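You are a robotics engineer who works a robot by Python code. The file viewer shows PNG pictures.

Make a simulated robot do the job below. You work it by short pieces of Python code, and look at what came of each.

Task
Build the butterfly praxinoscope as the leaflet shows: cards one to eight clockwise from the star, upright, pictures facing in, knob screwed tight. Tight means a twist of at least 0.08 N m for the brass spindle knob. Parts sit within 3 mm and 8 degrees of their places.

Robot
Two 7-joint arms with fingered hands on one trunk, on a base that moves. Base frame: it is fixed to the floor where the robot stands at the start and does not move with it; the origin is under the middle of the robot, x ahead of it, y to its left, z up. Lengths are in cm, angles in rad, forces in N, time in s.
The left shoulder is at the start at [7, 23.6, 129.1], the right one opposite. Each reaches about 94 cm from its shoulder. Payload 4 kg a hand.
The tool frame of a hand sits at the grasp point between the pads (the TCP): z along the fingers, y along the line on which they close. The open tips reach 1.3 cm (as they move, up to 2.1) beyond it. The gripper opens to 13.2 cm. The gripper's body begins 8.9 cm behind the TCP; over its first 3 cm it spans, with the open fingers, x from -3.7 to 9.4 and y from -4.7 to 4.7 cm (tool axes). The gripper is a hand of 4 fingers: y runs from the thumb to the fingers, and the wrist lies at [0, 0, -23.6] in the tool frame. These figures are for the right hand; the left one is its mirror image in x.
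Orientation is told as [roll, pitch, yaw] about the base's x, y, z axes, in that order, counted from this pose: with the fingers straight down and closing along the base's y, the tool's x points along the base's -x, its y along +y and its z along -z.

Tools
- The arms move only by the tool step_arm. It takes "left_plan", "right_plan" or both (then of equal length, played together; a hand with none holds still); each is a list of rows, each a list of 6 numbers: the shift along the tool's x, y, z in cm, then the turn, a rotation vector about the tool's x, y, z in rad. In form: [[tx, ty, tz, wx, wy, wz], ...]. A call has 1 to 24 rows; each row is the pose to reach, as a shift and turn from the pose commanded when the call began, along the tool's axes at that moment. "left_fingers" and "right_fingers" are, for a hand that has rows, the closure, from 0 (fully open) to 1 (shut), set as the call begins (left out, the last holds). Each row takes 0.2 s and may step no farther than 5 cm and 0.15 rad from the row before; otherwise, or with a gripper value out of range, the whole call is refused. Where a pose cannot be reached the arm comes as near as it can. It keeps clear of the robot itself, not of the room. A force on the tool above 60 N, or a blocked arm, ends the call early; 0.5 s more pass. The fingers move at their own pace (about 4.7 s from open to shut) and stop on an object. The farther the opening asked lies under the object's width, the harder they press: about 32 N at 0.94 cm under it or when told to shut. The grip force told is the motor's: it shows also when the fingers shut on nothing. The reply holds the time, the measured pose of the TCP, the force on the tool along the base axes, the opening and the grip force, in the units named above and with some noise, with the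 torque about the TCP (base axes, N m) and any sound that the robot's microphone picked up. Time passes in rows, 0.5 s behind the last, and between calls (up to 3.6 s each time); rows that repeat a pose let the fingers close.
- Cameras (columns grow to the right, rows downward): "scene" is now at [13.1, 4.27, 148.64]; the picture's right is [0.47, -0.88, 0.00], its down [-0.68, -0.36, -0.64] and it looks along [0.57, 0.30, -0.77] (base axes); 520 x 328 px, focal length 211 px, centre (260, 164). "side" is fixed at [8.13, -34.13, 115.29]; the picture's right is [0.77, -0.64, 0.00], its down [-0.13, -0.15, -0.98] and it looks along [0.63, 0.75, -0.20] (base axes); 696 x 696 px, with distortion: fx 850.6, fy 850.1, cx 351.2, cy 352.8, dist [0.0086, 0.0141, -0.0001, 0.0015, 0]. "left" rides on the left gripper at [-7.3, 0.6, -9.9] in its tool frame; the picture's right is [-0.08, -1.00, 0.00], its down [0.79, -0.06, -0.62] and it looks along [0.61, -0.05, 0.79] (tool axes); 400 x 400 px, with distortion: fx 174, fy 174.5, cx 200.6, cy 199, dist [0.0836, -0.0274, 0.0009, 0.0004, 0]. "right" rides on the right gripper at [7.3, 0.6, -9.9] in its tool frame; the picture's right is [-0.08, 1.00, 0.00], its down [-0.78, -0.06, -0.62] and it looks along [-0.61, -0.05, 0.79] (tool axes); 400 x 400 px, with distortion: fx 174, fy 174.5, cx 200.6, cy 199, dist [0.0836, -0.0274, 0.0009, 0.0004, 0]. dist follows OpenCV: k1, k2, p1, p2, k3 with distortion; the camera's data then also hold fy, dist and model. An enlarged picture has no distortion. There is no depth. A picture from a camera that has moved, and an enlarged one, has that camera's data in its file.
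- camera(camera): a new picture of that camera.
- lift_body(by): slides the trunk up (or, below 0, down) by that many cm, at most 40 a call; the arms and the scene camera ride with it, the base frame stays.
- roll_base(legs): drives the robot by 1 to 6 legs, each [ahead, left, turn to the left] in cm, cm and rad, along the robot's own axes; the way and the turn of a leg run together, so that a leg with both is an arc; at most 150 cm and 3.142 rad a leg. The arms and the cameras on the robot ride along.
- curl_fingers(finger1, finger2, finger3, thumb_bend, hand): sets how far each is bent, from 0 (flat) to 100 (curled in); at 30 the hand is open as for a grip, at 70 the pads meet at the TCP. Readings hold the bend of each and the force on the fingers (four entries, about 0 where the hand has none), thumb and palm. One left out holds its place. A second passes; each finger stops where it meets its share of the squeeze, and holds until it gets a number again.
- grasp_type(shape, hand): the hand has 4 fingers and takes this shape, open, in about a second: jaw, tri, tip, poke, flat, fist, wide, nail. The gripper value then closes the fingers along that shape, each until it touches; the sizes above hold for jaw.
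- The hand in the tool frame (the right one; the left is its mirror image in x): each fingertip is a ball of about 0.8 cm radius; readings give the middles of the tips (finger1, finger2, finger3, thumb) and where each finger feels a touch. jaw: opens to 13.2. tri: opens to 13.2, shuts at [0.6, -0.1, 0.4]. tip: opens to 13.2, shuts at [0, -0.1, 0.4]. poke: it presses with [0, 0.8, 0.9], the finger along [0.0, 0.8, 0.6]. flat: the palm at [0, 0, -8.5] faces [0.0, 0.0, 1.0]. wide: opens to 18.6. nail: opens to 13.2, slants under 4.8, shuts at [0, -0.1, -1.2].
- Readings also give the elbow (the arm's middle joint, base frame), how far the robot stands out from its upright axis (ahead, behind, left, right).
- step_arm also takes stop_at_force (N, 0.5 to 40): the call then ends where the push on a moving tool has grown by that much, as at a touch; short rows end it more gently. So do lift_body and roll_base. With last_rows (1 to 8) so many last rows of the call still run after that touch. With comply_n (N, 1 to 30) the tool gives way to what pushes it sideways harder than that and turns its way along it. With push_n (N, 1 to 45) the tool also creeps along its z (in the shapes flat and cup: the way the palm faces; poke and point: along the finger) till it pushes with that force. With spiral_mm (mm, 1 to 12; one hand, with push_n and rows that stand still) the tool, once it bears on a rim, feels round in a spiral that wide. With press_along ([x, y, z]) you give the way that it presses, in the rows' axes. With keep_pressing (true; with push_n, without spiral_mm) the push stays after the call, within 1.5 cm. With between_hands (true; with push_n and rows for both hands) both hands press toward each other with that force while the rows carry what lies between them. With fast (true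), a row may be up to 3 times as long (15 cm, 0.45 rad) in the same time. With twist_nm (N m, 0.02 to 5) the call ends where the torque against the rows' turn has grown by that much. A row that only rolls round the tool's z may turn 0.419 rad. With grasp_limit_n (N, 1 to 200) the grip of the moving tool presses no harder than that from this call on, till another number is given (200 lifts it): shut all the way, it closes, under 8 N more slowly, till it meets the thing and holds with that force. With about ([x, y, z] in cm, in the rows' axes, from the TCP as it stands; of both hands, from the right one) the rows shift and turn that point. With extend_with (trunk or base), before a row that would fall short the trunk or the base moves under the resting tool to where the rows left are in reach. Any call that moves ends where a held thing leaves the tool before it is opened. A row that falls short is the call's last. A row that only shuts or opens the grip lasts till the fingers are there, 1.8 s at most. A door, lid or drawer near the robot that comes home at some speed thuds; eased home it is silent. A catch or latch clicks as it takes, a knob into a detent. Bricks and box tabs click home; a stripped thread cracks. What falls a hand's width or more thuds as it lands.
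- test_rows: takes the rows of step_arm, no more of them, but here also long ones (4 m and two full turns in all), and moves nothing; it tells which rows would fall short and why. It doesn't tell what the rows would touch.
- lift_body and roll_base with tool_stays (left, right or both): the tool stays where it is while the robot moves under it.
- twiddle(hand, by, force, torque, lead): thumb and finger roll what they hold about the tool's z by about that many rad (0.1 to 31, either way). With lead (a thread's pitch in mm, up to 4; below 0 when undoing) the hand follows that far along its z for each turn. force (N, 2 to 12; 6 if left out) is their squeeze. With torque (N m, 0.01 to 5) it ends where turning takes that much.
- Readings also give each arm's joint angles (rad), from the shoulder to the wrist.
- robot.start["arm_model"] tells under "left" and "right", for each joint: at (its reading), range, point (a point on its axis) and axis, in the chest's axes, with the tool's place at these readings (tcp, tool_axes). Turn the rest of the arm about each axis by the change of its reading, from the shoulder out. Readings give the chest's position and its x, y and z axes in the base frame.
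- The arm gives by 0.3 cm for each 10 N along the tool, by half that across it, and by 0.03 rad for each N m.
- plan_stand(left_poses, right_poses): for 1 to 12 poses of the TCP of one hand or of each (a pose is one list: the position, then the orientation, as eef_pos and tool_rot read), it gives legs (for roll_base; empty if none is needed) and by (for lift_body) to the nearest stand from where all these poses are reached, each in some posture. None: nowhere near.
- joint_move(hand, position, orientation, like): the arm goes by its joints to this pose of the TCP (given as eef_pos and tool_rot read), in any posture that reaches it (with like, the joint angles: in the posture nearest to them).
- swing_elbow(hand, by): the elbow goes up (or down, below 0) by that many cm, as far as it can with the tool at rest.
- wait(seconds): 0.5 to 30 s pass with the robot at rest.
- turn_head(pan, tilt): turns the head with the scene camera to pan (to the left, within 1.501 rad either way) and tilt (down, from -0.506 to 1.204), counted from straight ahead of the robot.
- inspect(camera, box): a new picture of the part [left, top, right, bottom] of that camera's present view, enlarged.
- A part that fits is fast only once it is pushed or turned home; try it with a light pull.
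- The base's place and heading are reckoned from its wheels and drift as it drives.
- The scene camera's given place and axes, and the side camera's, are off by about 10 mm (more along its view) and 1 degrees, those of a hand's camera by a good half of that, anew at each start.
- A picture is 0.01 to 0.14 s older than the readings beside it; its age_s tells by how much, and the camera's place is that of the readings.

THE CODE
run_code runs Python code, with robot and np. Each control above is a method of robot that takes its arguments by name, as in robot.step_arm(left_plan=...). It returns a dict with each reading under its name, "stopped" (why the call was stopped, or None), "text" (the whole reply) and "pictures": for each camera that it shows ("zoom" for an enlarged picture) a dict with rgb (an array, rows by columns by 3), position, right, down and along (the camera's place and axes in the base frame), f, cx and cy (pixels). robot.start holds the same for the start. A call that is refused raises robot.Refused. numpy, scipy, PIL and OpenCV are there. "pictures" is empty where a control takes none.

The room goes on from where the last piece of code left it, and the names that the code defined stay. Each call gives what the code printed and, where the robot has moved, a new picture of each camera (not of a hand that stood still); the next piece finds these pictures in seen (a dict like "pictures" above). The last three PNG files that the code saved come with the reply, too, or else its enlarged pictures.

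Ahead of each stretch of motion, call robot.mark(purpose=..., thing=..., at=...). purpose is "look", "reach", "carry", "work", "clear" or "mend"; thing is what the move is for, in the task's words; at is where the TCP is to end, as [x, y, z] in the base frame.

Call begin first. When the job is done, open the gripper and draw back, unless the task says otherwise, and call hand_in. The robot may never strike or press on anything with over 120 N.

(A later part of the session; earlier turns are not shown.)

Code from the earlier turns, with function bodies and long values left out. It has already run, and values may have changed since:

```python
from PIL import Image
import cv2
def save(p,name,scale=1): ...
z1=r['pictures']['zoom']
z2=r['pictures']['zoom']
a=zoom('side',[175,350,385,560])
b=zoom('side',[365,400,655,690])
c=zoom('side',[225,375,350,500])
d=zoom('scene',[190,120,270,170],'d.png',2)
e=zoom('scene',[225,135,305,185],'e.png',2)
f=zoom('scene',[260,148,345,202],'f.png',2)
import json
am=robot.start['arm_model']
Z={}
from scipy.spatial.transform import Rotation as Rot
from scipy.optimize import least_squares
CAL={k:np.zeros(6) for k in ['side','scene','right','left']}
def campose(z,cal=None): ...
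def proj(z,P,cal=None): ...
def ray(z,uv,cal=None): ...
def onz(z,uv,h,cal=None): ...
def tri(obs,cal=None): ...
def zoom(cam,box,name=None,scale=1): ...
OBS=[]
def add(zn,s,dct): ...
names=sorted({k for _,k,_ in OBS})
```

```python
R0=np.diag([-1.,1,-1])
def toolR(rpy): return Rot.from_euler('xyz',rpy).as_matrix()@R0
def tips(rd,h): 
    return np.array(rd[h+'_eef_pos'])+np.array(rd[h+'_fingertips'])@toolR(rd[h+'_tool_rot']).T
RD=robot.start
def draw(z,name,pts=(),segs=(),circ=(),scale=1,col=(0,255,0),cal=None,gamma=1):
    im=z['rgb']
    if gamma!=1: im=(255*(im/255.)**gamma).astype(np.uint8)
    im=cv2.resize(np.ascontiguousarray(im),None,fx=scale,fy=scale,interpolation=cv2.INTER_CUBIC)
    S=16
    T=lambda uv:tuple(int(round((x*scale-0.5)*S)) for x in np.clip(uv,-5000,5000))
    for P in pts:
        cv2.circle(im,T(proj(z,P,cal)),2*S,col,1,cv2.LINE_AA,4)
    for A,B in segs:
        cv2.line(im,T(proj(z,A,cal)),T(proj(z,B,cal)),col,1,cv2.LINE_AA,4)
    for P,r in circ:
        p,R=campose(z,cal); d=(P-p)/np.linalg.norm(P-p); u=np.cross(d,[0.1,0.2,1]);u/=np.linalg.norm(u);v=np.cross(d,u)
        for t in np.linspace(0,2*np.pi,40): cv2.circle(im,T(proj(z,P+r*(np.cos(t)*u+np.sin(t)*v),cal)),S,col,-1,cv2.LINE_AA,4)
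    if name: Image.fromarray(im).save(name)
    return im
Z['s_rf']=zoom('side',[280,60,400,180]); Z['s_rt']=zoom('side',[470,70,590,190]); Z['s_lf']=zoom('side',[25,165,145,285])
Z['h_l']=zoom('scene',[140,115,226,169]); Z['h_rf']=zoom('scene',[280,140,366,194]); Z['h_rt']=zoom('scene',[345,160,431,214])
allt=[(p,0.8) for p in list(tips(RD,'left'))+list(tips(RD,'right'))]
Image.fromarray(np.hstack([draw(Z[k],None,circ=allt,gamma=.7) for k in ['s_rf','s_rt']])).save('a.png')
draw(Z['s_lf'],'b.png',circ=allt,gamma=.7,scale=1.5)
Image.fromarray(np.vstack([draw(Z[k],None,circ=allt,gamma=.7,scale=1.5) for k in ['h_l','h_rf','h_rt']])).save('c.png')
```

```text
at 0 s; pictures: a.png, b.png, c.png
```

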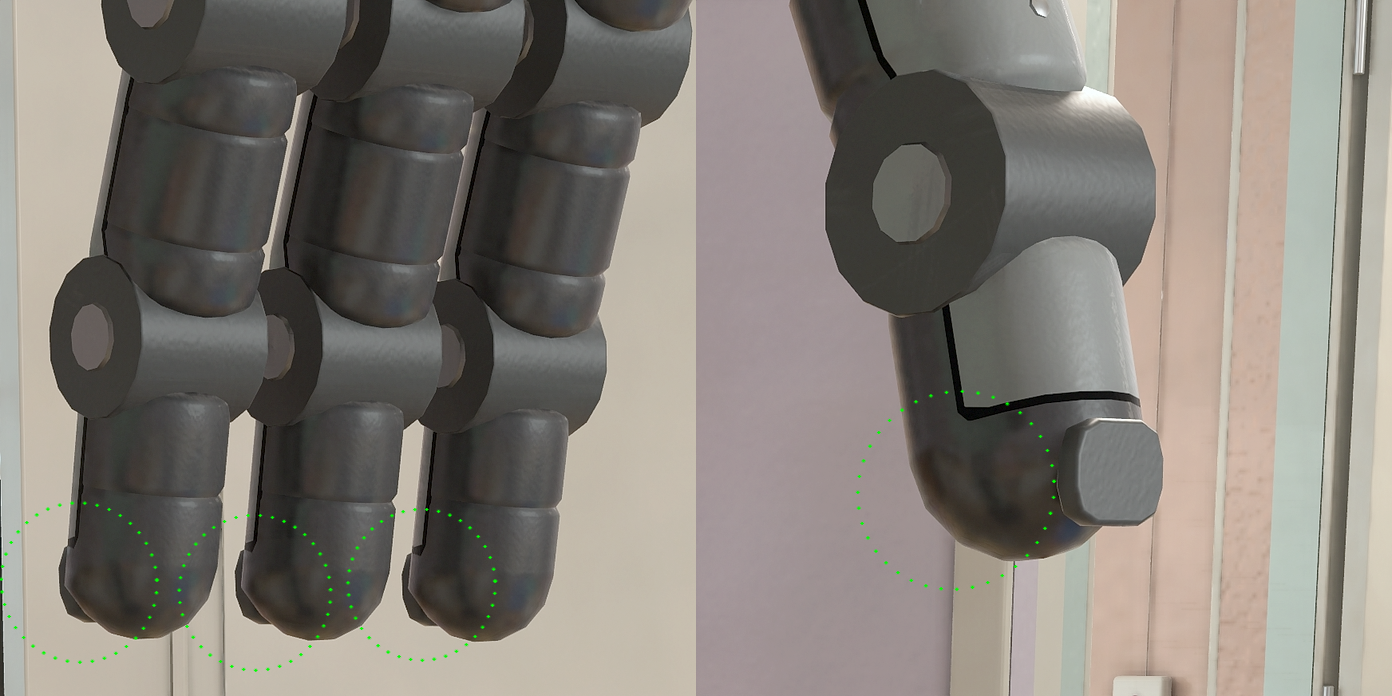

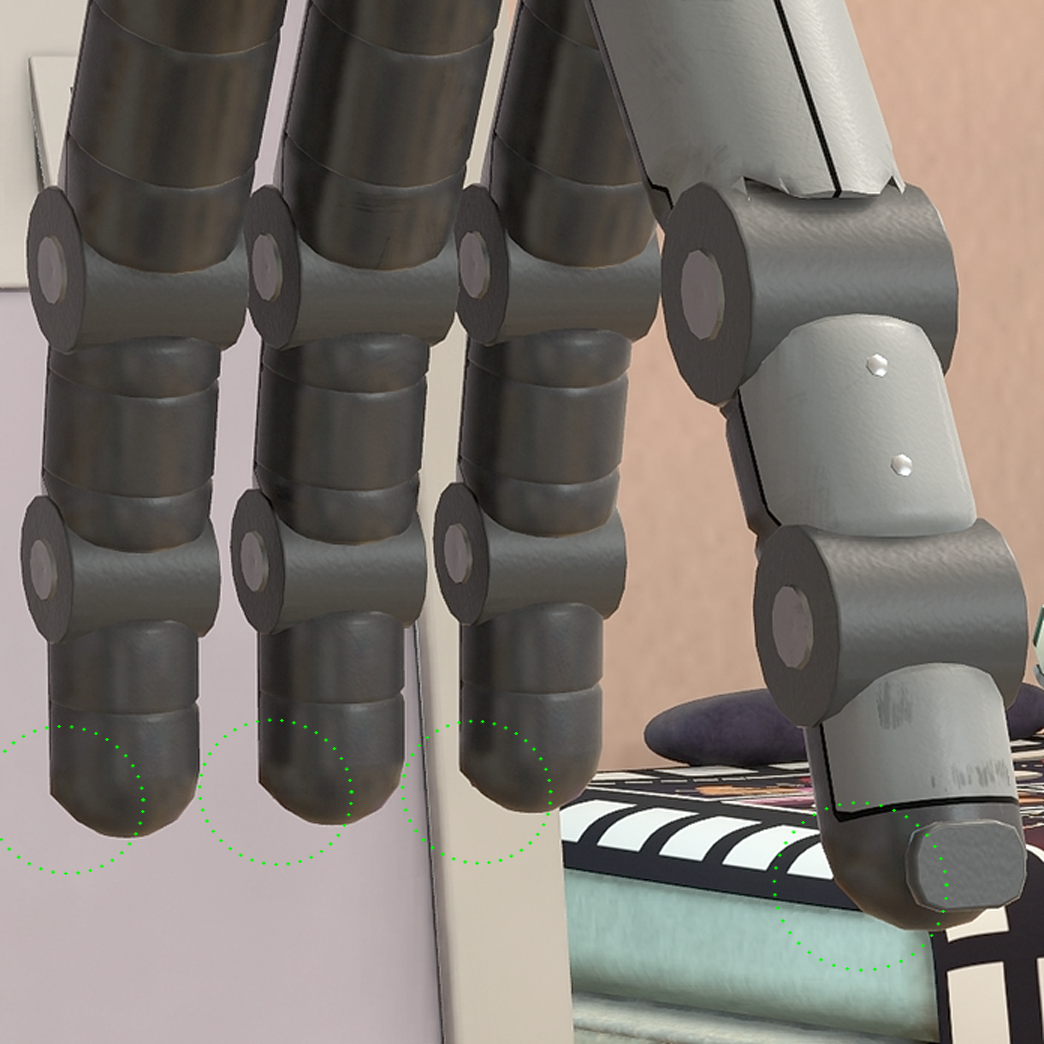

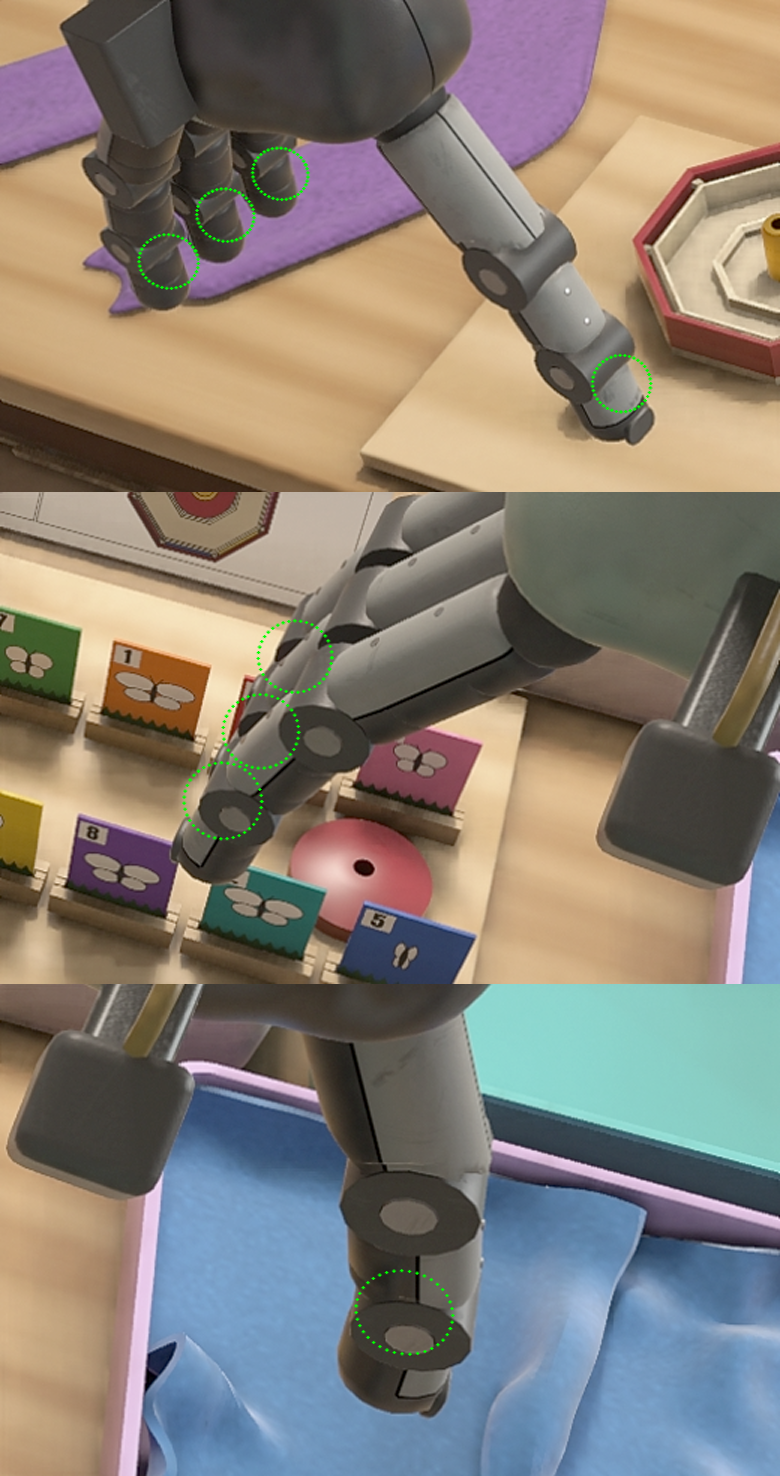

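```python
KN=[]  # known points: (zoom name, P, uv, sigma_cm)
def nomtips(rd,h):
    s=1 if h=='right' else -1
    T=np.array([[2.3*s,7.42,.5],[0,7.42,.5],[-2.3*s,7.42,.5],[0,-7.55,.42]])
    return np.array(rd[h+'_eef_pos'])+T@toolR(rd[h+'_tool_rot']).T
rt=nomtips(RD,'right'); lt=nomtips(RD,'left')
for zn,s,P,uv in [('s_rf',1,rt[0],(143,561)),('s_rf',1,rt[1],(315,564)),('s_rf',1,rt[2],(479,567)),('s_rt',1,rt[3],(328,444)),
  ('s_lf',1.5,lt[0],(125,763)),('s_lf',1.5,lt[1],(333,751)),('s_lf',1.5,lt[2],(532,741)),('s_lf',1.5,lt[3],(919,835)),
  ('h_l',1.5,lt[0],(159,283)),('h_l',1.5,lt[1],(216,237)),('h_l',1.5,lt[2],(270,191)),('h_l',1.5,lt[3],(615,408)),('h_rf',1.5,rt[0],(215,354)),('h_rt',1.5,rt[3],(394,377))]:
    KN.append((zn,P,np.array(uv)/s,0.08))
CAMS=['side','scene','right','left']
def lat(z,P,uv,cal):
    p,R=campose(z,cal); q=(P-p)@R
    return (np.array([z['f']*q[0]/q[2]+z['cx'],z['f']*q[1]/q[2]+z['cy']])-uv), q[2]/z['f']
def BA(extra=None,verbose=True):
    names=sorted({k for _,k,_ in OBS if sum(1 for o in OBS if o[1]==k)>1})
    X0=np.array([tri([(Z[zn],uv) for zn,kk,uv in OBS if kk==k])[0] for k in names])
    idx={k:i for i,k in enumerate(names)}
    def res(x):
        cal={c:x[6*i:6*i+6] for i,c in enumerate(CAMS)}; X=x[24:].reshape(-1,3); r=[]
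        for c in CAMS:
            s=1 if c in('side','scene') else .6
            r+=list(cal[c][:3]/(np.array([.7,.7,1.2])*s))+list(cal[c][3:]/(0.012*s))
        for zn,k,uv in OBS:
            if k in idx:
                e,m=lat(Z[zn],X[idx[k]],uv,cal); r+=list(e/np.hypot(0.7,(0.03 if Z[zn]['cam'] in('left','right') else 0.005)/m))
        for zn,P,uv,sg in KN:
            e,m=lat(Z[zn],P,uv,cal); r+=list(e*m/sg)
        zs=np.array([X[idx[n+s],2] for n in '12345678' for s in 'LR']); r+=list((zs-zs.mean())/0.02)
        r+=list((X[idx['tip'],:2]-X[idx['seat'],:2])/0.05)
        if extra: r+=list(extra(X,idx,cal))
        return np.array(r)
    s=least_squares(res,np.r_[np.concatenate([CAL[c] for c in CAMS]),X0.ravel()],loss='soft_l1',f_scale=2)
    for i,c in enumerate(CAMS): CAL[c]=s.x[6*i:6*i+6]
    X=s.x[24:].reshape(-1,3); sd=np.sqrt(np.diag(np.linalg.inv(s.jac.T@s.jac)))
    if verbose:
        print('cost',s.cost,len(s.fun)); 
        for i,c in enumerate(CAMS): print(c,CAL[c][:3],np.degrees(CAL[c][3:]),sd[6*i:6*i+3])
        for k in names: print(k,X[idx[k]],sd[24+3*idx[k]:27+3*idx[k]],np.round(tri([(Z[zn],uv) for zn,kk,uv in OBS if kk==k])[1],2))
        print([np.round(lat(Z[zn],P,uv,CAL)[0]*lat(Z[zn],P,uv,CAL)[1],2) for zn,P,uv,sg in KN])
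    return {k:X[idx[k]] for k in names}
PT=BA()
for n in '12345678':
    d_=PT[n+'L']-PT[n+'R']; print(n,(PT[n+'L']+PT[n+'R'])/2,np.linalg.norm(d_),np.degrees(np.arctan2(d_[1],d_[0]))-90)
```

```text
cost 539.3063595677293 194
side [-0.684  0.302 -0.206] [-0.105  0.064  0.11 ] [0.129 0.088 0.202]
scene [-0.195 -0.571 -0.005] [ 0.276  0.442 -0.461] [0.169 0.195 0.099]
right [ 0.416 -0.19  -0.318] [-0.067 -0.63   0.211] [0.207 0.171 0.151]
left [ 0. -0.  0.] [-0. -0. -0.] [0.42 0.42 0.72]
1L [67.606 18.506 89.37 ] [0.201 0.135 0.118] [0.01 0.02 0.01]
1R [68.159 14.401 89.376] [0.205 0.131 0.118] [0.02 0.05 0.03]
2L [58.969 10.684 89.379] [0.164 0.113 0.117] [0.03 0.03]
2R [59.522  6.567 89.37 ] [0.165 0.107 0.117] [0.01 0.02 0.01]
3L [68.945  7.401 89.379] [0.218 0.131 0.118] [0.01 0.01]
3R [69.473  3.268 89.387] [0.22  0.13  0.119] [0.03 0.01 0.02]
4L [57.615 21.745 89.371] [0.149 0.118 0.115] [0.02 0.05 0.02]
4R [58.166 17.645 89.377] [0.153 0.113 0.115] [0.01 0.04 0.03]
5L [59.642  5.119 89.382] [0.167 0.108 0.117] [0.01 0.03 0.02]
5R [60.159  0.978 89.382] [0.174 0.11  0.117] [0.   0.02 0.02]
6L [68.262 12.959 89.379] [0.207 0.13  0.118] [0.03 0.03 0.02]
6R [68.863  8.849 89.381] [0.217 0.132 0.118] [0.04 0.04]
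7L [66.918 24.036 89.375] [0.197 0.143 0.117] [0. 0.]
7R [67.453 19.914 89.37 ] [0.2   0.137 0.118] [0.03 0.07 0.04]
8L [58.303 16.22  89.376] [0.154 0.111 0.115] [0.03 0.03 0.01]
8R [58.845 12.102 89.373] [0.161 0.114 0.117] [0.02 0.02]
cap [65.051  5.698 84.662] [0.79  0.138 0.968] [0. 0.]
hub [65.394 47.727 86.82 ] [0.225 0.239 0.141] [0.01 0.01]
lTL [ 90.097  53.787 108.444] [0.403 0.38  0.123] [0.04 0.04]
leafknob [81.555 19.135 86.457] [0.305 0.187 0.15 ] [0.01 0.03 0.02]
mir [71.847 30.003 88.688] [0.237 0.184 0.13 ] [0.02 0.02]
peg [70.431 38.605 84.029] [0.25  0.219 0.152] [0.03 0.02 0.04]
seat [58.683 32.844 88.194] [0.152 0.133 0.118] [0.01 0.01]
tip [58.677 32.862 96.827] [0.142 0.128 0.091] [0.02 0.01 0.01]
[array([-0.07, -0.08]), array([-0.05, -0.08]), array([-0.05, -0.07]), array([0.05, 0.03]), array([ 4.61, -0.18]), array([-0.01,  0.08]), array([-4.45,  0.31]), array([0.08, 0.14]), array([ 3.49, -2.87]), array([ 0.03, -0.03]), array([-3.26,  2.74]), array([-0.04,  0.05]), array([ 0.01, -0.05]), array([ 0.02, -0.  ])]
1 [67.882 16.453 89.373] 4.142046539898458 7.667461152638623
2 [59.246  8.625 89.374] 4.153449884189149 7.654882244575532
3 [69.209  5.335 89.383] 4.16647559245197 7.273918325308102
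4 [57.89  19.695 89.374] 4.136726233656255 7.655763724911154
5 [59.901  3.049 89.382] 4.173613193006348 7.117808766234361
6 [68.562 10.904 89.38 ] 4.154545307090327 8.31640921937128
7 [67.185 21.975 89.372] 4.157260004724264 7.40326429962758
8 [58.574 14.161 89.374] 4.153335439409532 7.49922526837797
at 0 s; pictures: none, as the robot has not moved
```

```python
for i,j in [(4,6),(8,10)]:
    a_,b_=KN[i],KN[j]; KN[i]=(a_[0],b_[1],a_[2],a_[3]); KN[j]=(b_[0],a_[1],b_[2],b_[3])
# drum outer top corners
add('s_drum',1,{'dA':(45,310),'dB':(211,361),'dD':(657,303),'dE':(652,235),'dF':(489,192),'dG':(253,193),'dH':(69,241),'dBb':(214,482),'dAb':(48,427),'dDb':(657,420)})
draw(Z['h_drum'],'a.png',scale=2.5)
for k in ['dA','dB','dD','dE','dF','dG','dH']:
    uv=[o[2] for o in OBS if o[1]==k][0]
    print(k,[proj(Z['h_drum'],onz(Z['s_drum'],uv,h))*2.5 for h in (85.6,85.9)])
PT=BA()
```

```text
dA [array([368.321, 474.677]), array([381.735, 491.023])]
dB [array([556.98 , 529.762]), array([570.325, 546.256])]
dD [array([847.17 , 332.368]), array([859.456, 348.252])]
dE [array([777.511, 209.608]), array([789.477, 225.117])]
dF [array([604.102, 161.649]), array([616.125, 177.02 ])]
dG [array([411.25 , 211.683]), array([423.69 , 227.226])]
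dH [array([311.108, 341.679]), array([324.133, 357.63 ])]
cost 21.34825460544434 194
side [-0.705  0.296 -0.278] [-0.137  0.09   0.12 ] [0.116 0.087 0.19 ]
scene [-0.213 -0.617 -0.017] [ 0.22   0.468 -0.444] [0.164 0.179 0.091]
right [ 0.429 -0.19  -0.324] [-0.043 -0.688  0.21 ] [0.208 0.171 0.15 ]
left [ 0. -0. -0.] [ 0. -0. -0.] [0.42 0.42 0.72]
1L [67.618 18.479 89.32 ] [0.175 0.12  0.104] [0.01 0.02 0.01]
1R [68.171 14.371 89.326] [0.179 0.117 0.105] [0.02 0.05 0.03]
2L [58.979 10.661 89.33 ] [0.144 0.103 0.103] [0.03 0.03]
2R [59.532  6.54  89.321] [0.146 0.098 0.103] [0.01 0.02 0.01]
3L [68.959  7.367 89.329] [0.192 0.119 0.105] [0.01 0.01]
3R [69.487  3.231 89.338] [0.194 0.119 0.106] [0.03 0.01 0.03]
4L [57.622 21.73  89.321] [0.129 0.103 0.1  ] [0.02 0.05 0.02]
4R [58.174 17.627 89.328] [0.132 0.1   0.101] [0.01 0.04 0.03]
5L [59.651  5.091 89.334] [0.148 0.099 0.103] [0.01 0.03 0.02]
5R [60.169  0.946 89.334] [0.154 0.102 0.104] [0.   0.02 0.02]
6L [68.275 12.929 89.329] [0.181 0.117 0.105] [0.03 0.03 0.02]
6R [68.877  8.815 89.331] [0.191 0.12  0.105] [0.04 0.04]
7L [66.928 24.012 89.324] [0.17  0.125 0.103] [0. 0.]
7R [67.465 19.887 89.32 ] [0.173 0.121 0.104] [0.03 0.07 0.04]
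8L [58.311 16.201 89.327] [0.134 0.099 0.101] [0.04 0.03 0.01]
8R [58.854 12.081 89.324] [0.142 0.103 0.103] [0.02 0.02]
cap [65.075  5.664 84.589] [0.786 0.128 0.97 ] [0. 0.]
hub [65.407 47.715 86.761] [0.187 0.202 0.12 ] [0.01 0.01]
lTL [ 90.12   53.755 108.391] [0.347 0.332 0.118] [0.04 0.04]
leafknob [81.574 19.097 86.399] [0.265 0.166 0.136] [0.01 0.03 0.02]
mir [71.864 29.98  88.633] [0.202 0.16  0.114] [0.02 0.02]
peg [70.444 38.585 83.969] [0.212 0.187 0.132] [0.03 0.02 0.04]
seat [58.694 32.835 88.14 ] [0.126 0.11  0.1  ] [0.01 0.01]
tip [58.69  32.854 96.783] [0.117 0.105 0.078] [0.01 0.01 0.  ]
[array([-0.07, -0.09]), array([-0.05, -0.09]), array([-0.05, -0.08]), array([0.03, 0.03]), array([0.02, 0.04]), array([-0.01,  0.05]), array([-0.01,  0.04]), array([0.08, 0.11]), array([ 0.04, -0.01]), array([ 0.01, -0.03]), array([0., 0.]), array([-0.04,  0.05]), array([ 0.  , -0.05]), array([ 0.01, -0.  ])]
at 0 s; pictures: a.png
```

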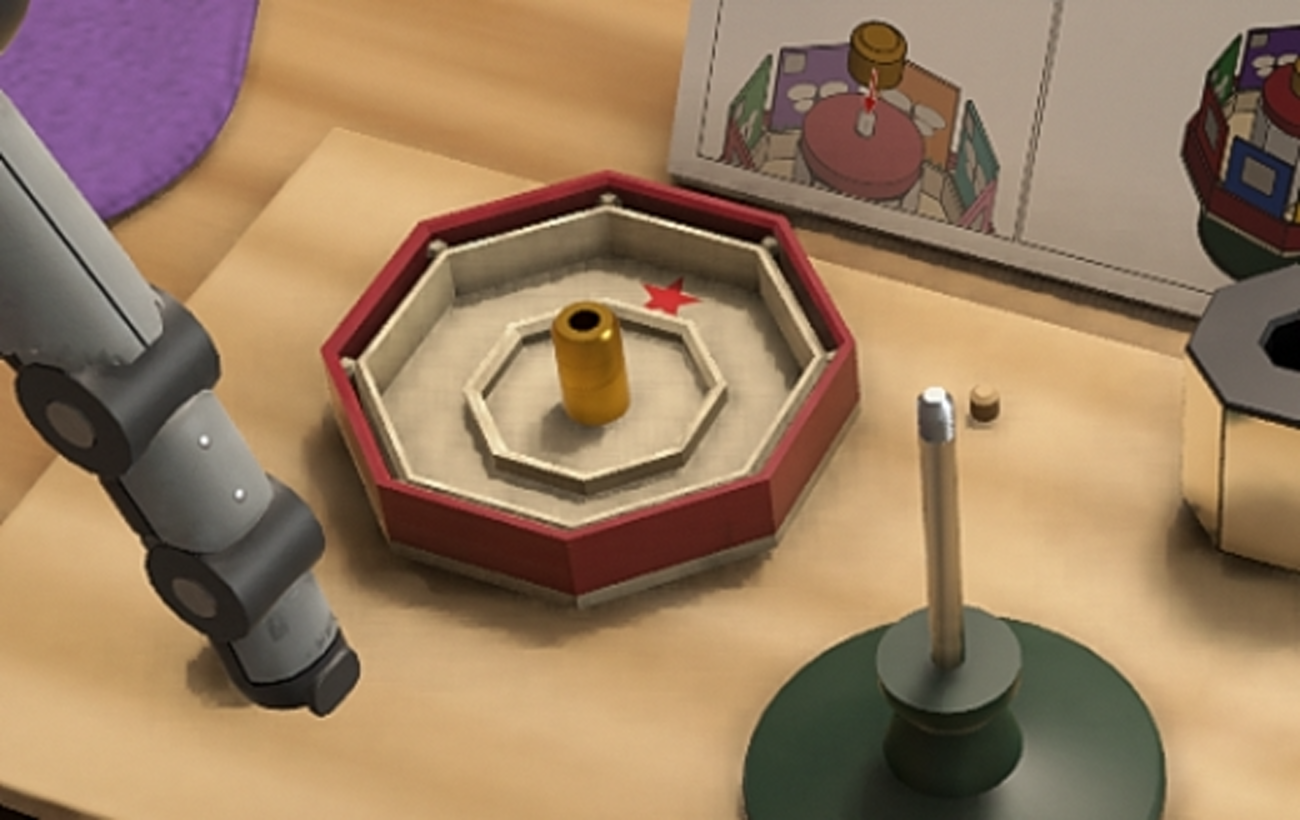

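```python
add('h_drum',2.5,{'dA':(379,484),'dB':(568,541),'dD':(856,342),'dE':(786,217),'dF':(611,170),'dG':(420,221),'dH':(322,352),'dBb':(579,608),'dAb':(394,553),'dDb':(860,406)})
PT=BA(verbose=False)
for k in PT:
    if k[0]=='d' or k in('hub','tip','seat','mir','peg','cap'): print(k,PT[k],np.linalg.norm((PT[k]-PT['hub'])[:2]),np.degrees(np.arctan2(*(PT[k]-PT['hub'])[1::-1])))
def onplane(z,uv,P0,n):
    p,d=ray(z,uv); return p+d*((P0-p)@n)/(d@n)
def axial(z,uv,P0):
    p,_=campose(z); n=(P0-p)*[1,1,0]; n/=np.linalg.norm(n); X=onplane(z,uv,P0,n); return (X-P0)@np.array([n[1],-n[0],0]),X[2]
for nm,uv in [('hubL',(316,300)),('hubR',(398,300)),('holeL',(337,231)),('holeR',(376,231))]: print(nm,axial(Z['s_drum'],uv,PT['hub']))
for nm,uv in [('spL',(505,200)),('spR',(548,200)),('seatL',(437,388)),('seatR',(620,388))]: print(nm,axial(Z['s_drum'],uv,PT['tip']))
for nm,uv in [('thrL',(465,65)),('thrR',(489,65)),('shoulder',(478,79)),('baseL',(316,460)),('baseR',(647,460))]: print(nm,axial(Z['s_stand'],uv,PT['tip']))
Z['s_knob']=zoom('side',[150,395,266,511],'a.png',1.5); Z['s_tip']=zoom('side',[262,345,378,461],'b.png',1.5); Z['s_above']=zoom('side',[505,390,621,506],'c.png',2)
```

```text
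cap [64.997  5.683 84.673] 42.02084264959598 -90.50211212482877
dA [58.625 49.63  85.789] 7.010832064450958 164.03822551913828
dAb [58.637 49.673 83.17 ] 7.011128551789435 163.6747722272417
dB [59.256 44.272 85.814] 7.005885202311814 -150.68780398327436
dBb [59.32  44.359 83.175] 6.907451787921748 -151.0598422010194
dD [68.921 41.638 85.789] 7.0295601253384445 -59.61525940448685
dDb [69.101 41.863 83.082] 6.931945252578202 -57.38757508983041
dE [72.244 45.884 85.762] 7.1149935947290635 -14.7989810849875
dF [71.648 51.167 85.755] 7.17516153475236 28.87442122906006
dG [67.35  54.562 85.779] 7.1412786751953305 73.86243831828824
dH [61.855 53.795 85.805] 7.031809425346718 119.94990818587863
hub [65.365 47.702 86.806] 0.0 0.0
mir [71.805 29.975 88.683] 18.860169170228442 -70.03452937377335
peg [70.383 38.575 84.023] 10.414989194056282 -61.2007062285964
seat [58.658 32.824 88.185] 16.31991610420632 -114.26627579234939
tip [58.654 32.844 96.813] 16.30285709369426 -114.30738262608212
hubL (np.float64(-0.8806320267417661), np.float64(85.17247054181769))
hubR (np.float64(0.9106051848688741), np.float64(85.12850697515543))
holeL (np.float64(-0.3955744240372764), np.float64(86.72710246787716))
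holeR (np.float64(0.45379287357209436), np.float64(86.7072745722353))
spL (np.float64(-0.3764575025817407), np.float64(91.7679122703139))
spR (np.float64(0.41308228897274185), np.float64(91.75802976333273))
seatL (np.float64(-1.6703408267057522), np.float64(88.18097669920851))
seatR (np.float64(1.7177404512905834), np.float64(88.13287430721041))
thrL (np.float64(-0.368572903329084), np.float64(96.09794941004508))
thrR (np.float64(0.3642539058932976), np.float64(96.09025607771275))
shoulder (np.float64(0.024277488535930772), np.float64(95.6549138080781))
baseL (np.float64(-5.169616464523779), np.float64(83.44133645512753))
baseR (np.float64(5.237347191603959), np.float64(83.27029551217936))
at 0 s; pictures: a.png, b.png, c.png
```

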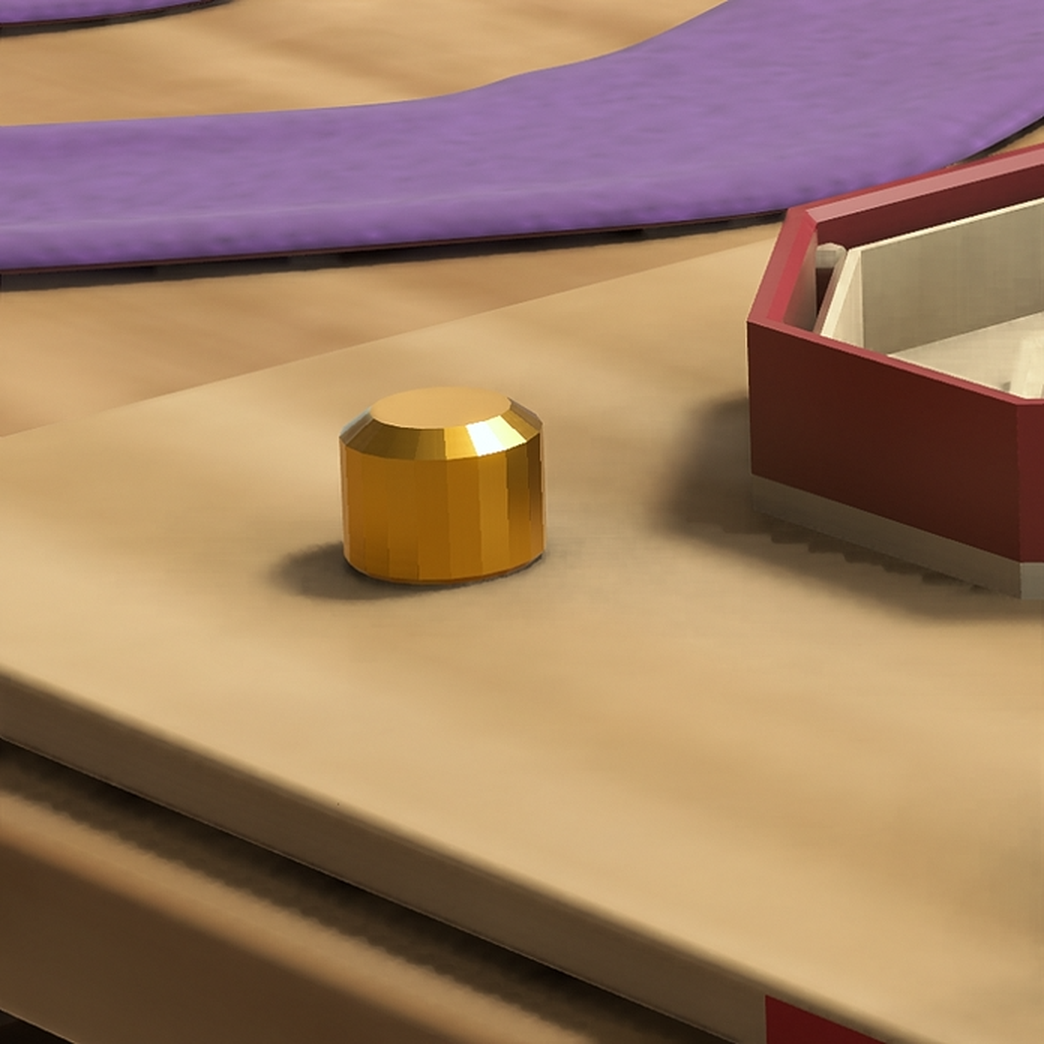

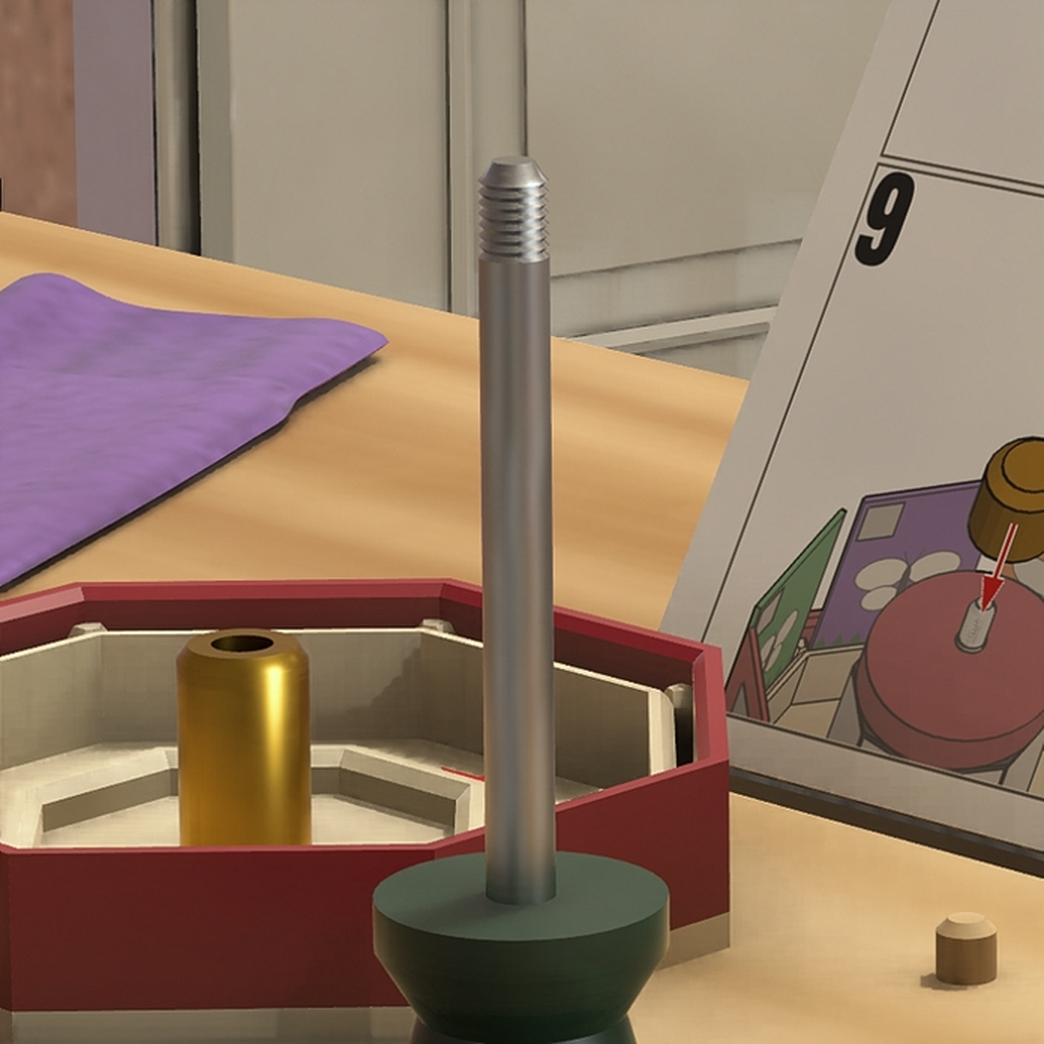

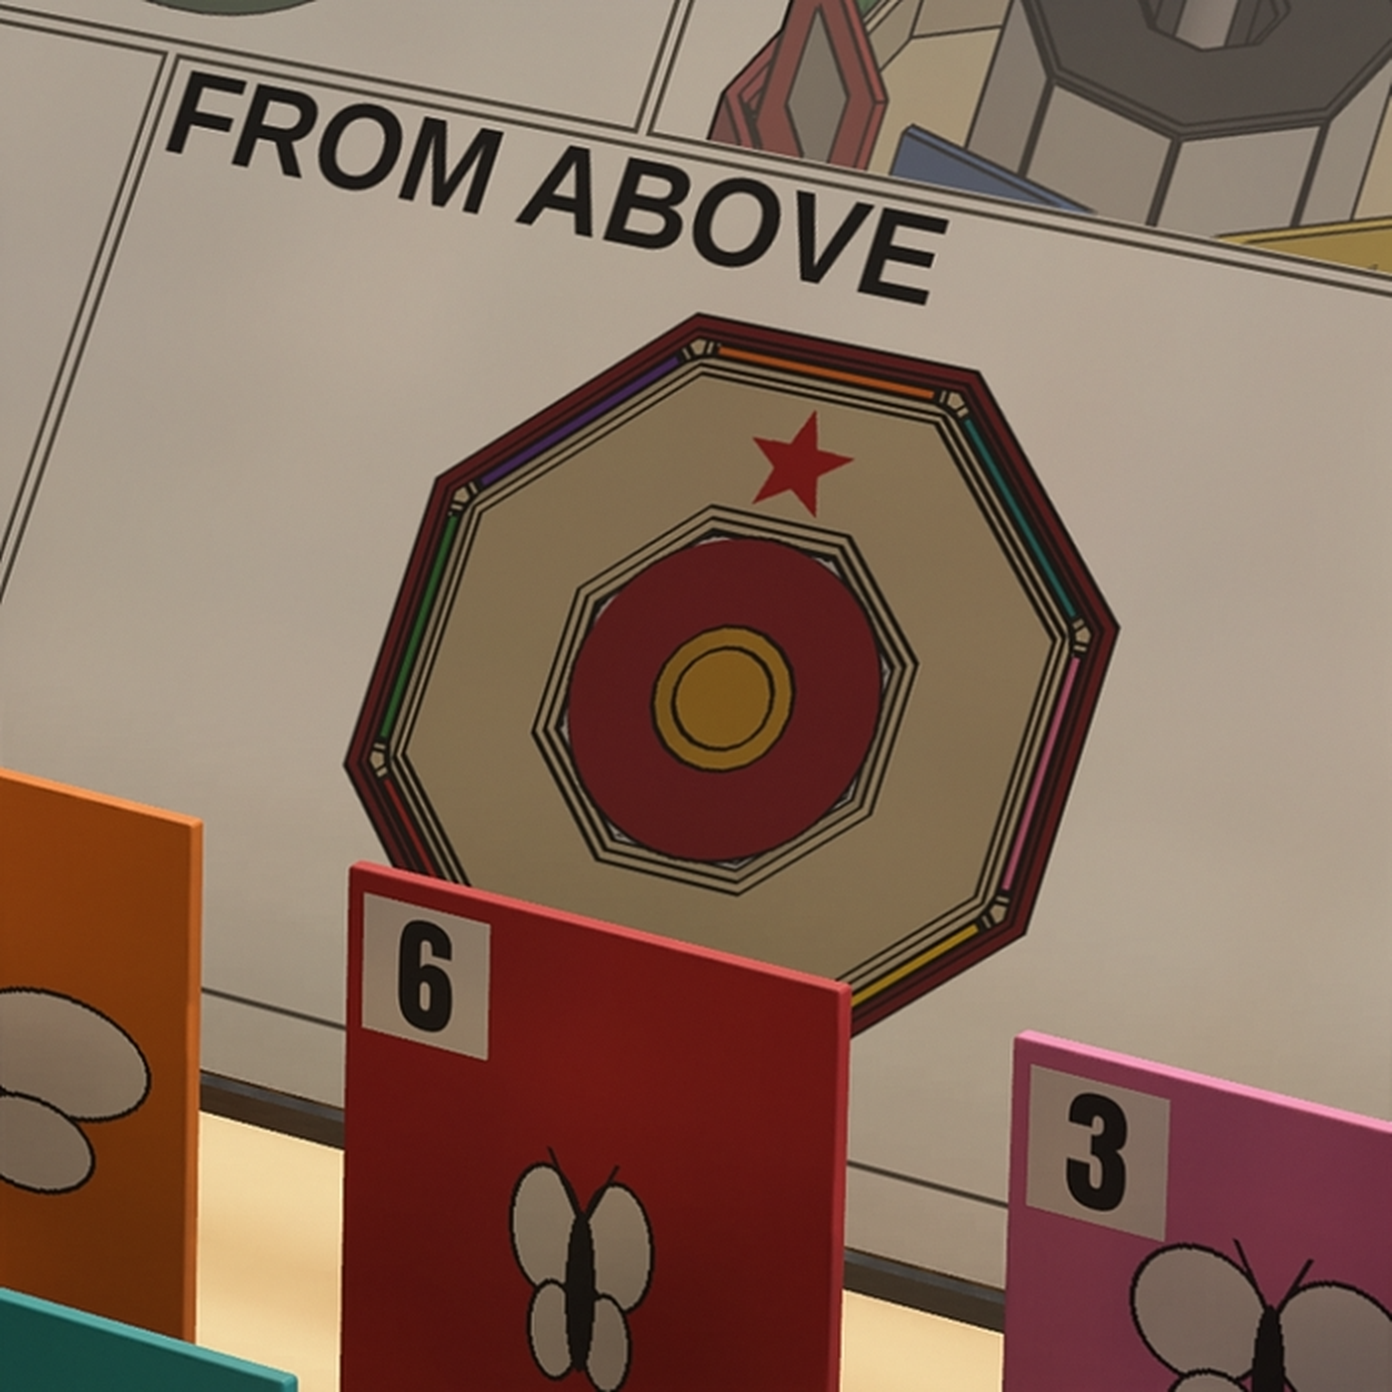

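```python
src=np.array([(697,313),(979,371),(1120,628),(1026,934),(344,765),(436,478)],np.float32)/2
ang=np.radians([112.5,67.5,22.5,-22.5,202.5,157.5]); Rr=6.5/np.cos(np.pi/8)
dst=np.stack([700+100*Rr*np.cos(ang),700-100*Rr*np.sin(ang)],1).astype(np.float32)
H,_=cv2.findHomography(src,dst); w=cv2.warpPerspective(Z['s_above']['rgb'],H,(1400,900),flags=cv2.INTER_CUBIC)
Image.fromarray(w).save('a.png')
BZ=83.17
# knob
Pf=onz(Z['s_knob'],np.array([446,586])/1.5,BZ); p,_=campose(Z['s_knob']); n=(Pf-p)*[1,1,0]; n/=np.linalg.norm(n)
Pk=Pf+n*1.15; print('knob',Pk,[axial(Z['s_knob'],np.array(uv)/1.5,Pk) for uv in [(341,500),(545,500),(441,408),(340,440)]])
# mirror corners
mc=[onz(Z['h_stand'],np.array(uv)/2,88.62) for uv in [(494,88),(522,131),(594,148),(660,130),(683,81),(652,35),(583,16),(518,39)]]
mc=np.array(mc); cm=mc.mean(0); print('mirror',cm,np.linalg.norm(mc-cm,axis=1),np.degrees(np.arctan2((mc-cm)[:,1],(mc-cm)[:,0]))%45)
# card 5 geometry
n5=np.array([np.cos(.133),np.sin(.133),0])
for nm,uv in [('5 TR',(714,489)),('5 at holder top',(701,840))]: print(nm,onplane(Z['s_cardsB'],np.array(uv)/1.5,PT['5R'],n5))
t5=np.array([-n5[1],n5[0],0])
print('thick',(onplane(Z['s_above'],np.array((853,1100))/2,PT['6R'],t5)-onplane(Z['s_above'],np.array((839,1100))/2,PT['6R'],t5))@n5)
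print('holder',onz(Z['s_cardsB'],np.array((708,949))/1.5,BZ),onz(Z['s_cardsB'],np.array((762,908))/1.5,BZ),onz(Z['s_cardsB'],np.array((366,826))/1.5,BZ))
for uv in [(413,650),(823,680),(823,725),(716,588),(714,727),(712,787)]: print(axial(Z['s_cardsB'],np.array(uv)/1.5,PT['cap']))
print([axial(Z['s_tip'],np.array(uv)/1.5,PT['tip']) for uv in [(494,160),(532,160),(479,182),(548,182),(514,190),(514,260)]])
```

```text
knob [54.517 50.567 83.17 ] [(np.float64(-1.2927835508819514), np.float64(84.03570749935331)), (np.float64(1.3088705645475325), np.float64(83.87451270819928)), (np.float64(0.025215658196871157), np.float64(85.19878886139858)), (np.float64(-1.2735206002730486), np.float64(84.8449666105157))]
mirror [71.687 29.918 88.62 ] [3.001 3.055 2.91  3.019 3.011 3.084 3.113 2.97 ] [33.059 28.572 29.589 28.903 30.035 29.365 29.226 30.562]
5 TR [60.117  0.971 89.391]
5 at holder top [60.132  0.865 84.481]
thick 0.21997686421792087
holder [59.85   0.476 83.17 ] [61.361  0.676 83.17 ] [59.186  5.583 83.17 ]
(np.float64(-2.8832242588335864), np.float64(83.67721788663836))
(np.float64(2.901129119136487), np.float64(83.92694284726969))
(np.float64(2.940772391413141), np.float64(83.23304815335325))
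(np.float64(1.3468598083608818), np.float64(85.16163221291147))
(np.float64(1.433495974678815), np.float64(83.00846154707403))
(np.float64(1.455328156158525), np.float64(82.06930839153989))
[(np.float64(-0.20484056495816913), np.float64(96.80636127147294)), (np.float64(0.2219590060487693), np.float64(96.8020219432821)), (np.float64(-0.3758350310482026), np.float64(96.55497751576127)), (np.float64(0.3996031340683918), np.float64(96.5470020294647)), (np.float64(0.01658279506193865), np.float64(96.45880599770037)), (np.float64(0.009126905106968789), np.float64(95.65100933044077))]
at 0 s; pictures: a.png
```

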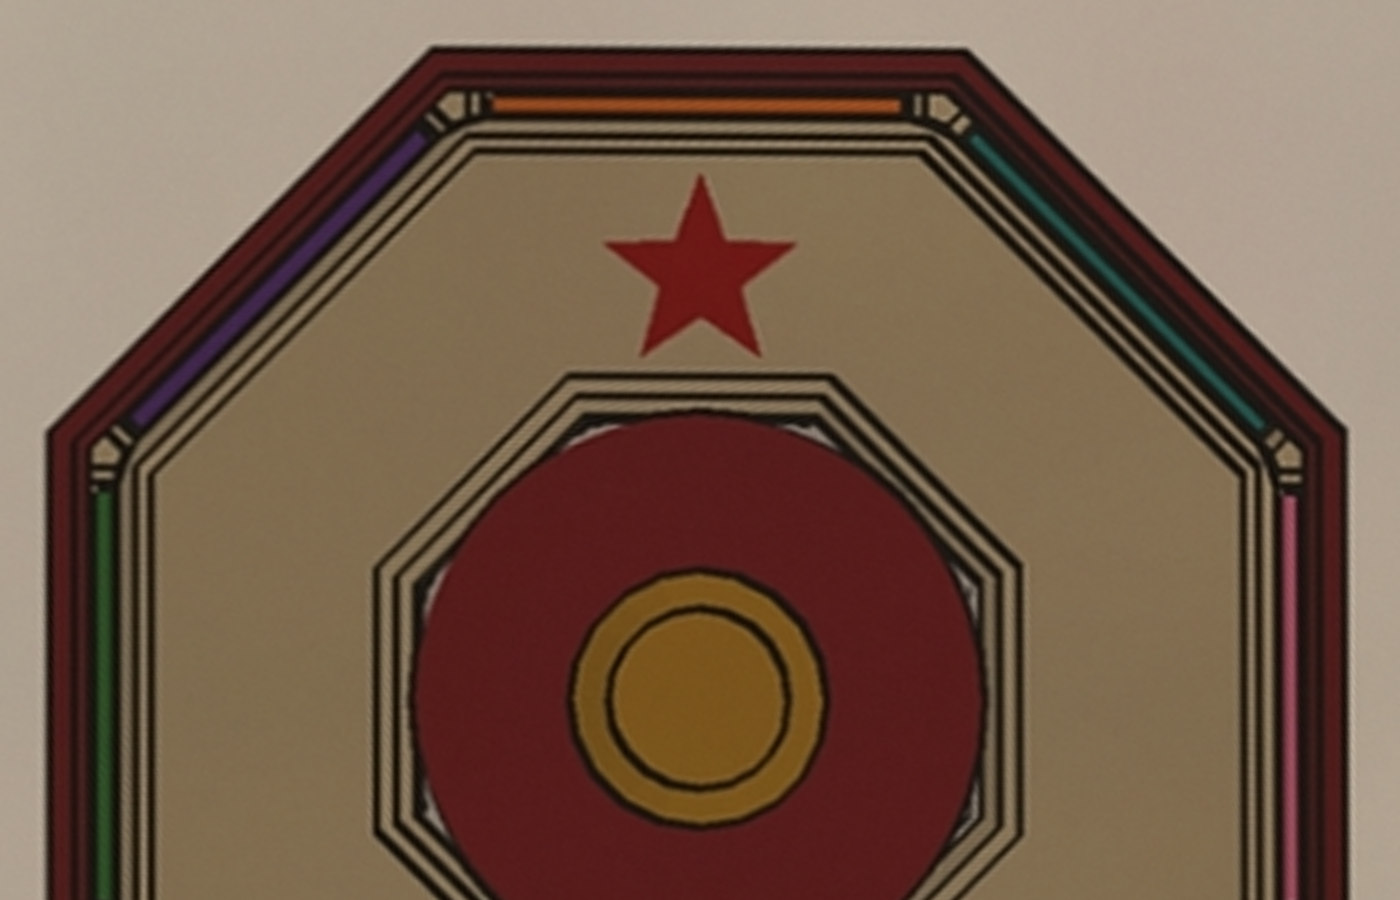

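```python
def fk(h,q):
    m=am[h]; R=np.eye(3); t=np.zeros(3); pts=[]
    for i in range(7):
        p=np.array(m['point'][i]); ax=np.array(m['axis'][i]); ax=ax/np.linalg.norm(ax)
        pts.append(R@p+t)
        Ri=Rot.from_rotvec(ax*(q[i]-m['at'][i])).as_matrix()
        t=R@(p-Ri@p)+t; R=R@Ri
    return R@np.array(m['tcp'])+t, R@np.array(m['tool_axes']).T, np.array(pts)
def ik_family(h,P,yaw,chest,n=25,seed=0):
    rg=np.array(am[h]['range']); rs=np.random.RandomState(seed); Rt=toolR([0,0,yaw]); out=[]
    lo=rg[:,0].copy(); hi=rg[:,1].copy(); lo[6]=-7;hi[6]=7
    def r(q):
        p,R,_=fk(h,q); return np.r_[(p+chest-P)/10,Rot.from_matrix(R@Rt.T).as_rotvec()]
    for i in range(n):
        s=least_squares(r,rs.uniform(rg[:,0],rg[:,1]),bounds=(lo,hi),max_nfev=40)
        if s.cost<1e-6:
            q=s.x.copy(); q[6]=(q[6]+np.pi)%(2*np.pi)-np.pi; out.append(np.r_[q,fk(h,q)[2][3]+chest])
    out=np.array(out); return out[np.argsort(out[:,-1])] if len(out) else out
ch=np.array([10.4,25,129.2])
for h,P in [('right',[58.6,32.8,95]),('right',[60,3,89]),('left',[58.6,32.8,95])]:
    o=ik_family(h,np.array(P),np.radians(97.6),ch,n=16); print(h,P); print(np.round(o,2))
pl=[[65.4,47.7,86.4,0,0,1.7],[58.6,32.8,102,0,0,1.7],[54.5,50.6,84.6,0,0,1.7],[71.7,30,88,0,0,1.7]]
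pr=[[67.2,22,88.8,0,0,1.7],[69.2,5.3,88.8,0,0,1.7],[64.6,33.6,94,0,0,1.7],[62.2,37.5,94,0,0,2.5],[71.7,30,88,0,0,1.7]]
print(robot.plan_stand(left_poses=pl,right_poses=pr)['text'])
```

```text
right [58.6, 32.8, 95]
[[  1.58  -0.04  -1.68   1.41  -1.47   0.03  -0.26  51.64   5.61 129.34]
 [  1.58  -0.04  -1.68   1.41  -1.46   0.03  -0.26  51.64   5.61 129.37]
 [  1.58  -0.04  -1.68   1.41  -1.46   0.03  -0.26  51.64   5.61 129.4 ]
 [  1.61  -0.04  -1.72   1.42  -1.43   0.06  -0.25  51.62   5.68 130.11]
 [  1.73  -0.06  -1.88   1.46  -1.27   0.19  -0.18  51.24   6.32 133.79]
 [  1.77  -0.07  -1.94   1.48  -1.21   0.24  -0.15  50.98   6.69 135.09]]
right [60, 3, 89]
[[  1.37   0.74  -1.57   1.77  -1.47  -0.17  -0.69  44.18 -19.97 123.81]
 [  1.38   0.74  -1.58   1.77  -1.46  -0.17  -0.69  44.2  -19.96 123.85]
 [  1.39   0.74  -1.6    1.77  -1.45  -0.16  -0.68  44.27 -19.96 124.25]
 [  1.4    0.74  -1.61   1.77  -1.45  -0.16  -0.68  44.28 -19.96 124.31]
 [  1.49   0.74  -1.74   1.79  -1.37  -0.11  -0.66  44.69 -19.82 126.44]
 [  1.83   0.62  -2.25   1.84  -1.02   0.07  -0.54  46.2  -17.01 134.92]
 [  1.9    0.57  -2.37   1.85  -0.91   0.11  -0.5   46.54 -15.61 137.07]]
left [58.6, 32.8, 95]
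[[  1.58   0.42  -1.68   1.79  -1.46  -0.01  -0.07  50.09  59.49 129.5 ]
 [  1.59   0.42  -1.68   1.79  -1.46  -0.01  -0.07  50.09  59.5  129.51]
 [  1.59   0.41  -1.69   1.79  -1.45  -0.    -0.06  50.1   59.48 129.75]
 [  1.61   0.41  -1.71   1.79  -1.44   0.01  -0.06  50.1   59.44 130.09]]
legs: [[15.0, 22.5, 0.0]]
by: -10.0
at 0 s; pictures: scene, side
```

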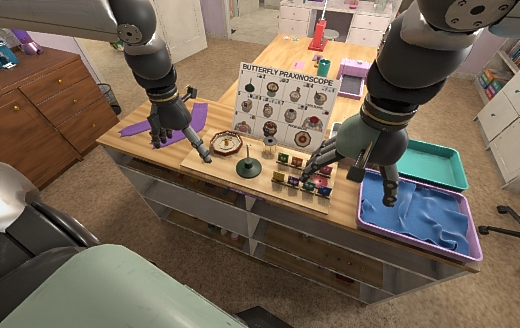

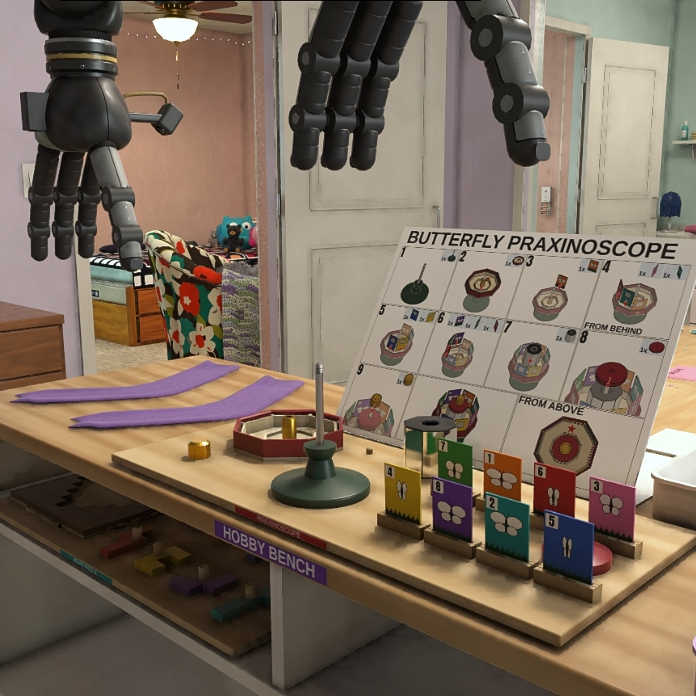

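```python
Z['h_edge']=zoom('scene',[90,120,500,328],'a.png',2)
Z['r_base']=zoom('right',[100,0,400,200],'b.png',2)
full=dict(robot.start['pictures']['scene']); full['cam']='scene'
for uv in [(97,141),(200,176),(330,224),(476,271)]: print(onz(full,uv,81.9))
for uv in [(370,305),(160,227)]: print(onz(full,uv,0))
```

```text
[ 40.816 101.688  81.9  ]
[47.084 48.422 81.9  ]
[51.691 -2.619 81.9  ]
[ 57.655 -44.7    81.9  ]
[ 59.604 -46.559  -0.   ]
[36.994 98.254  0.   ]
at 0 s; pictures: a.png, b.png
```

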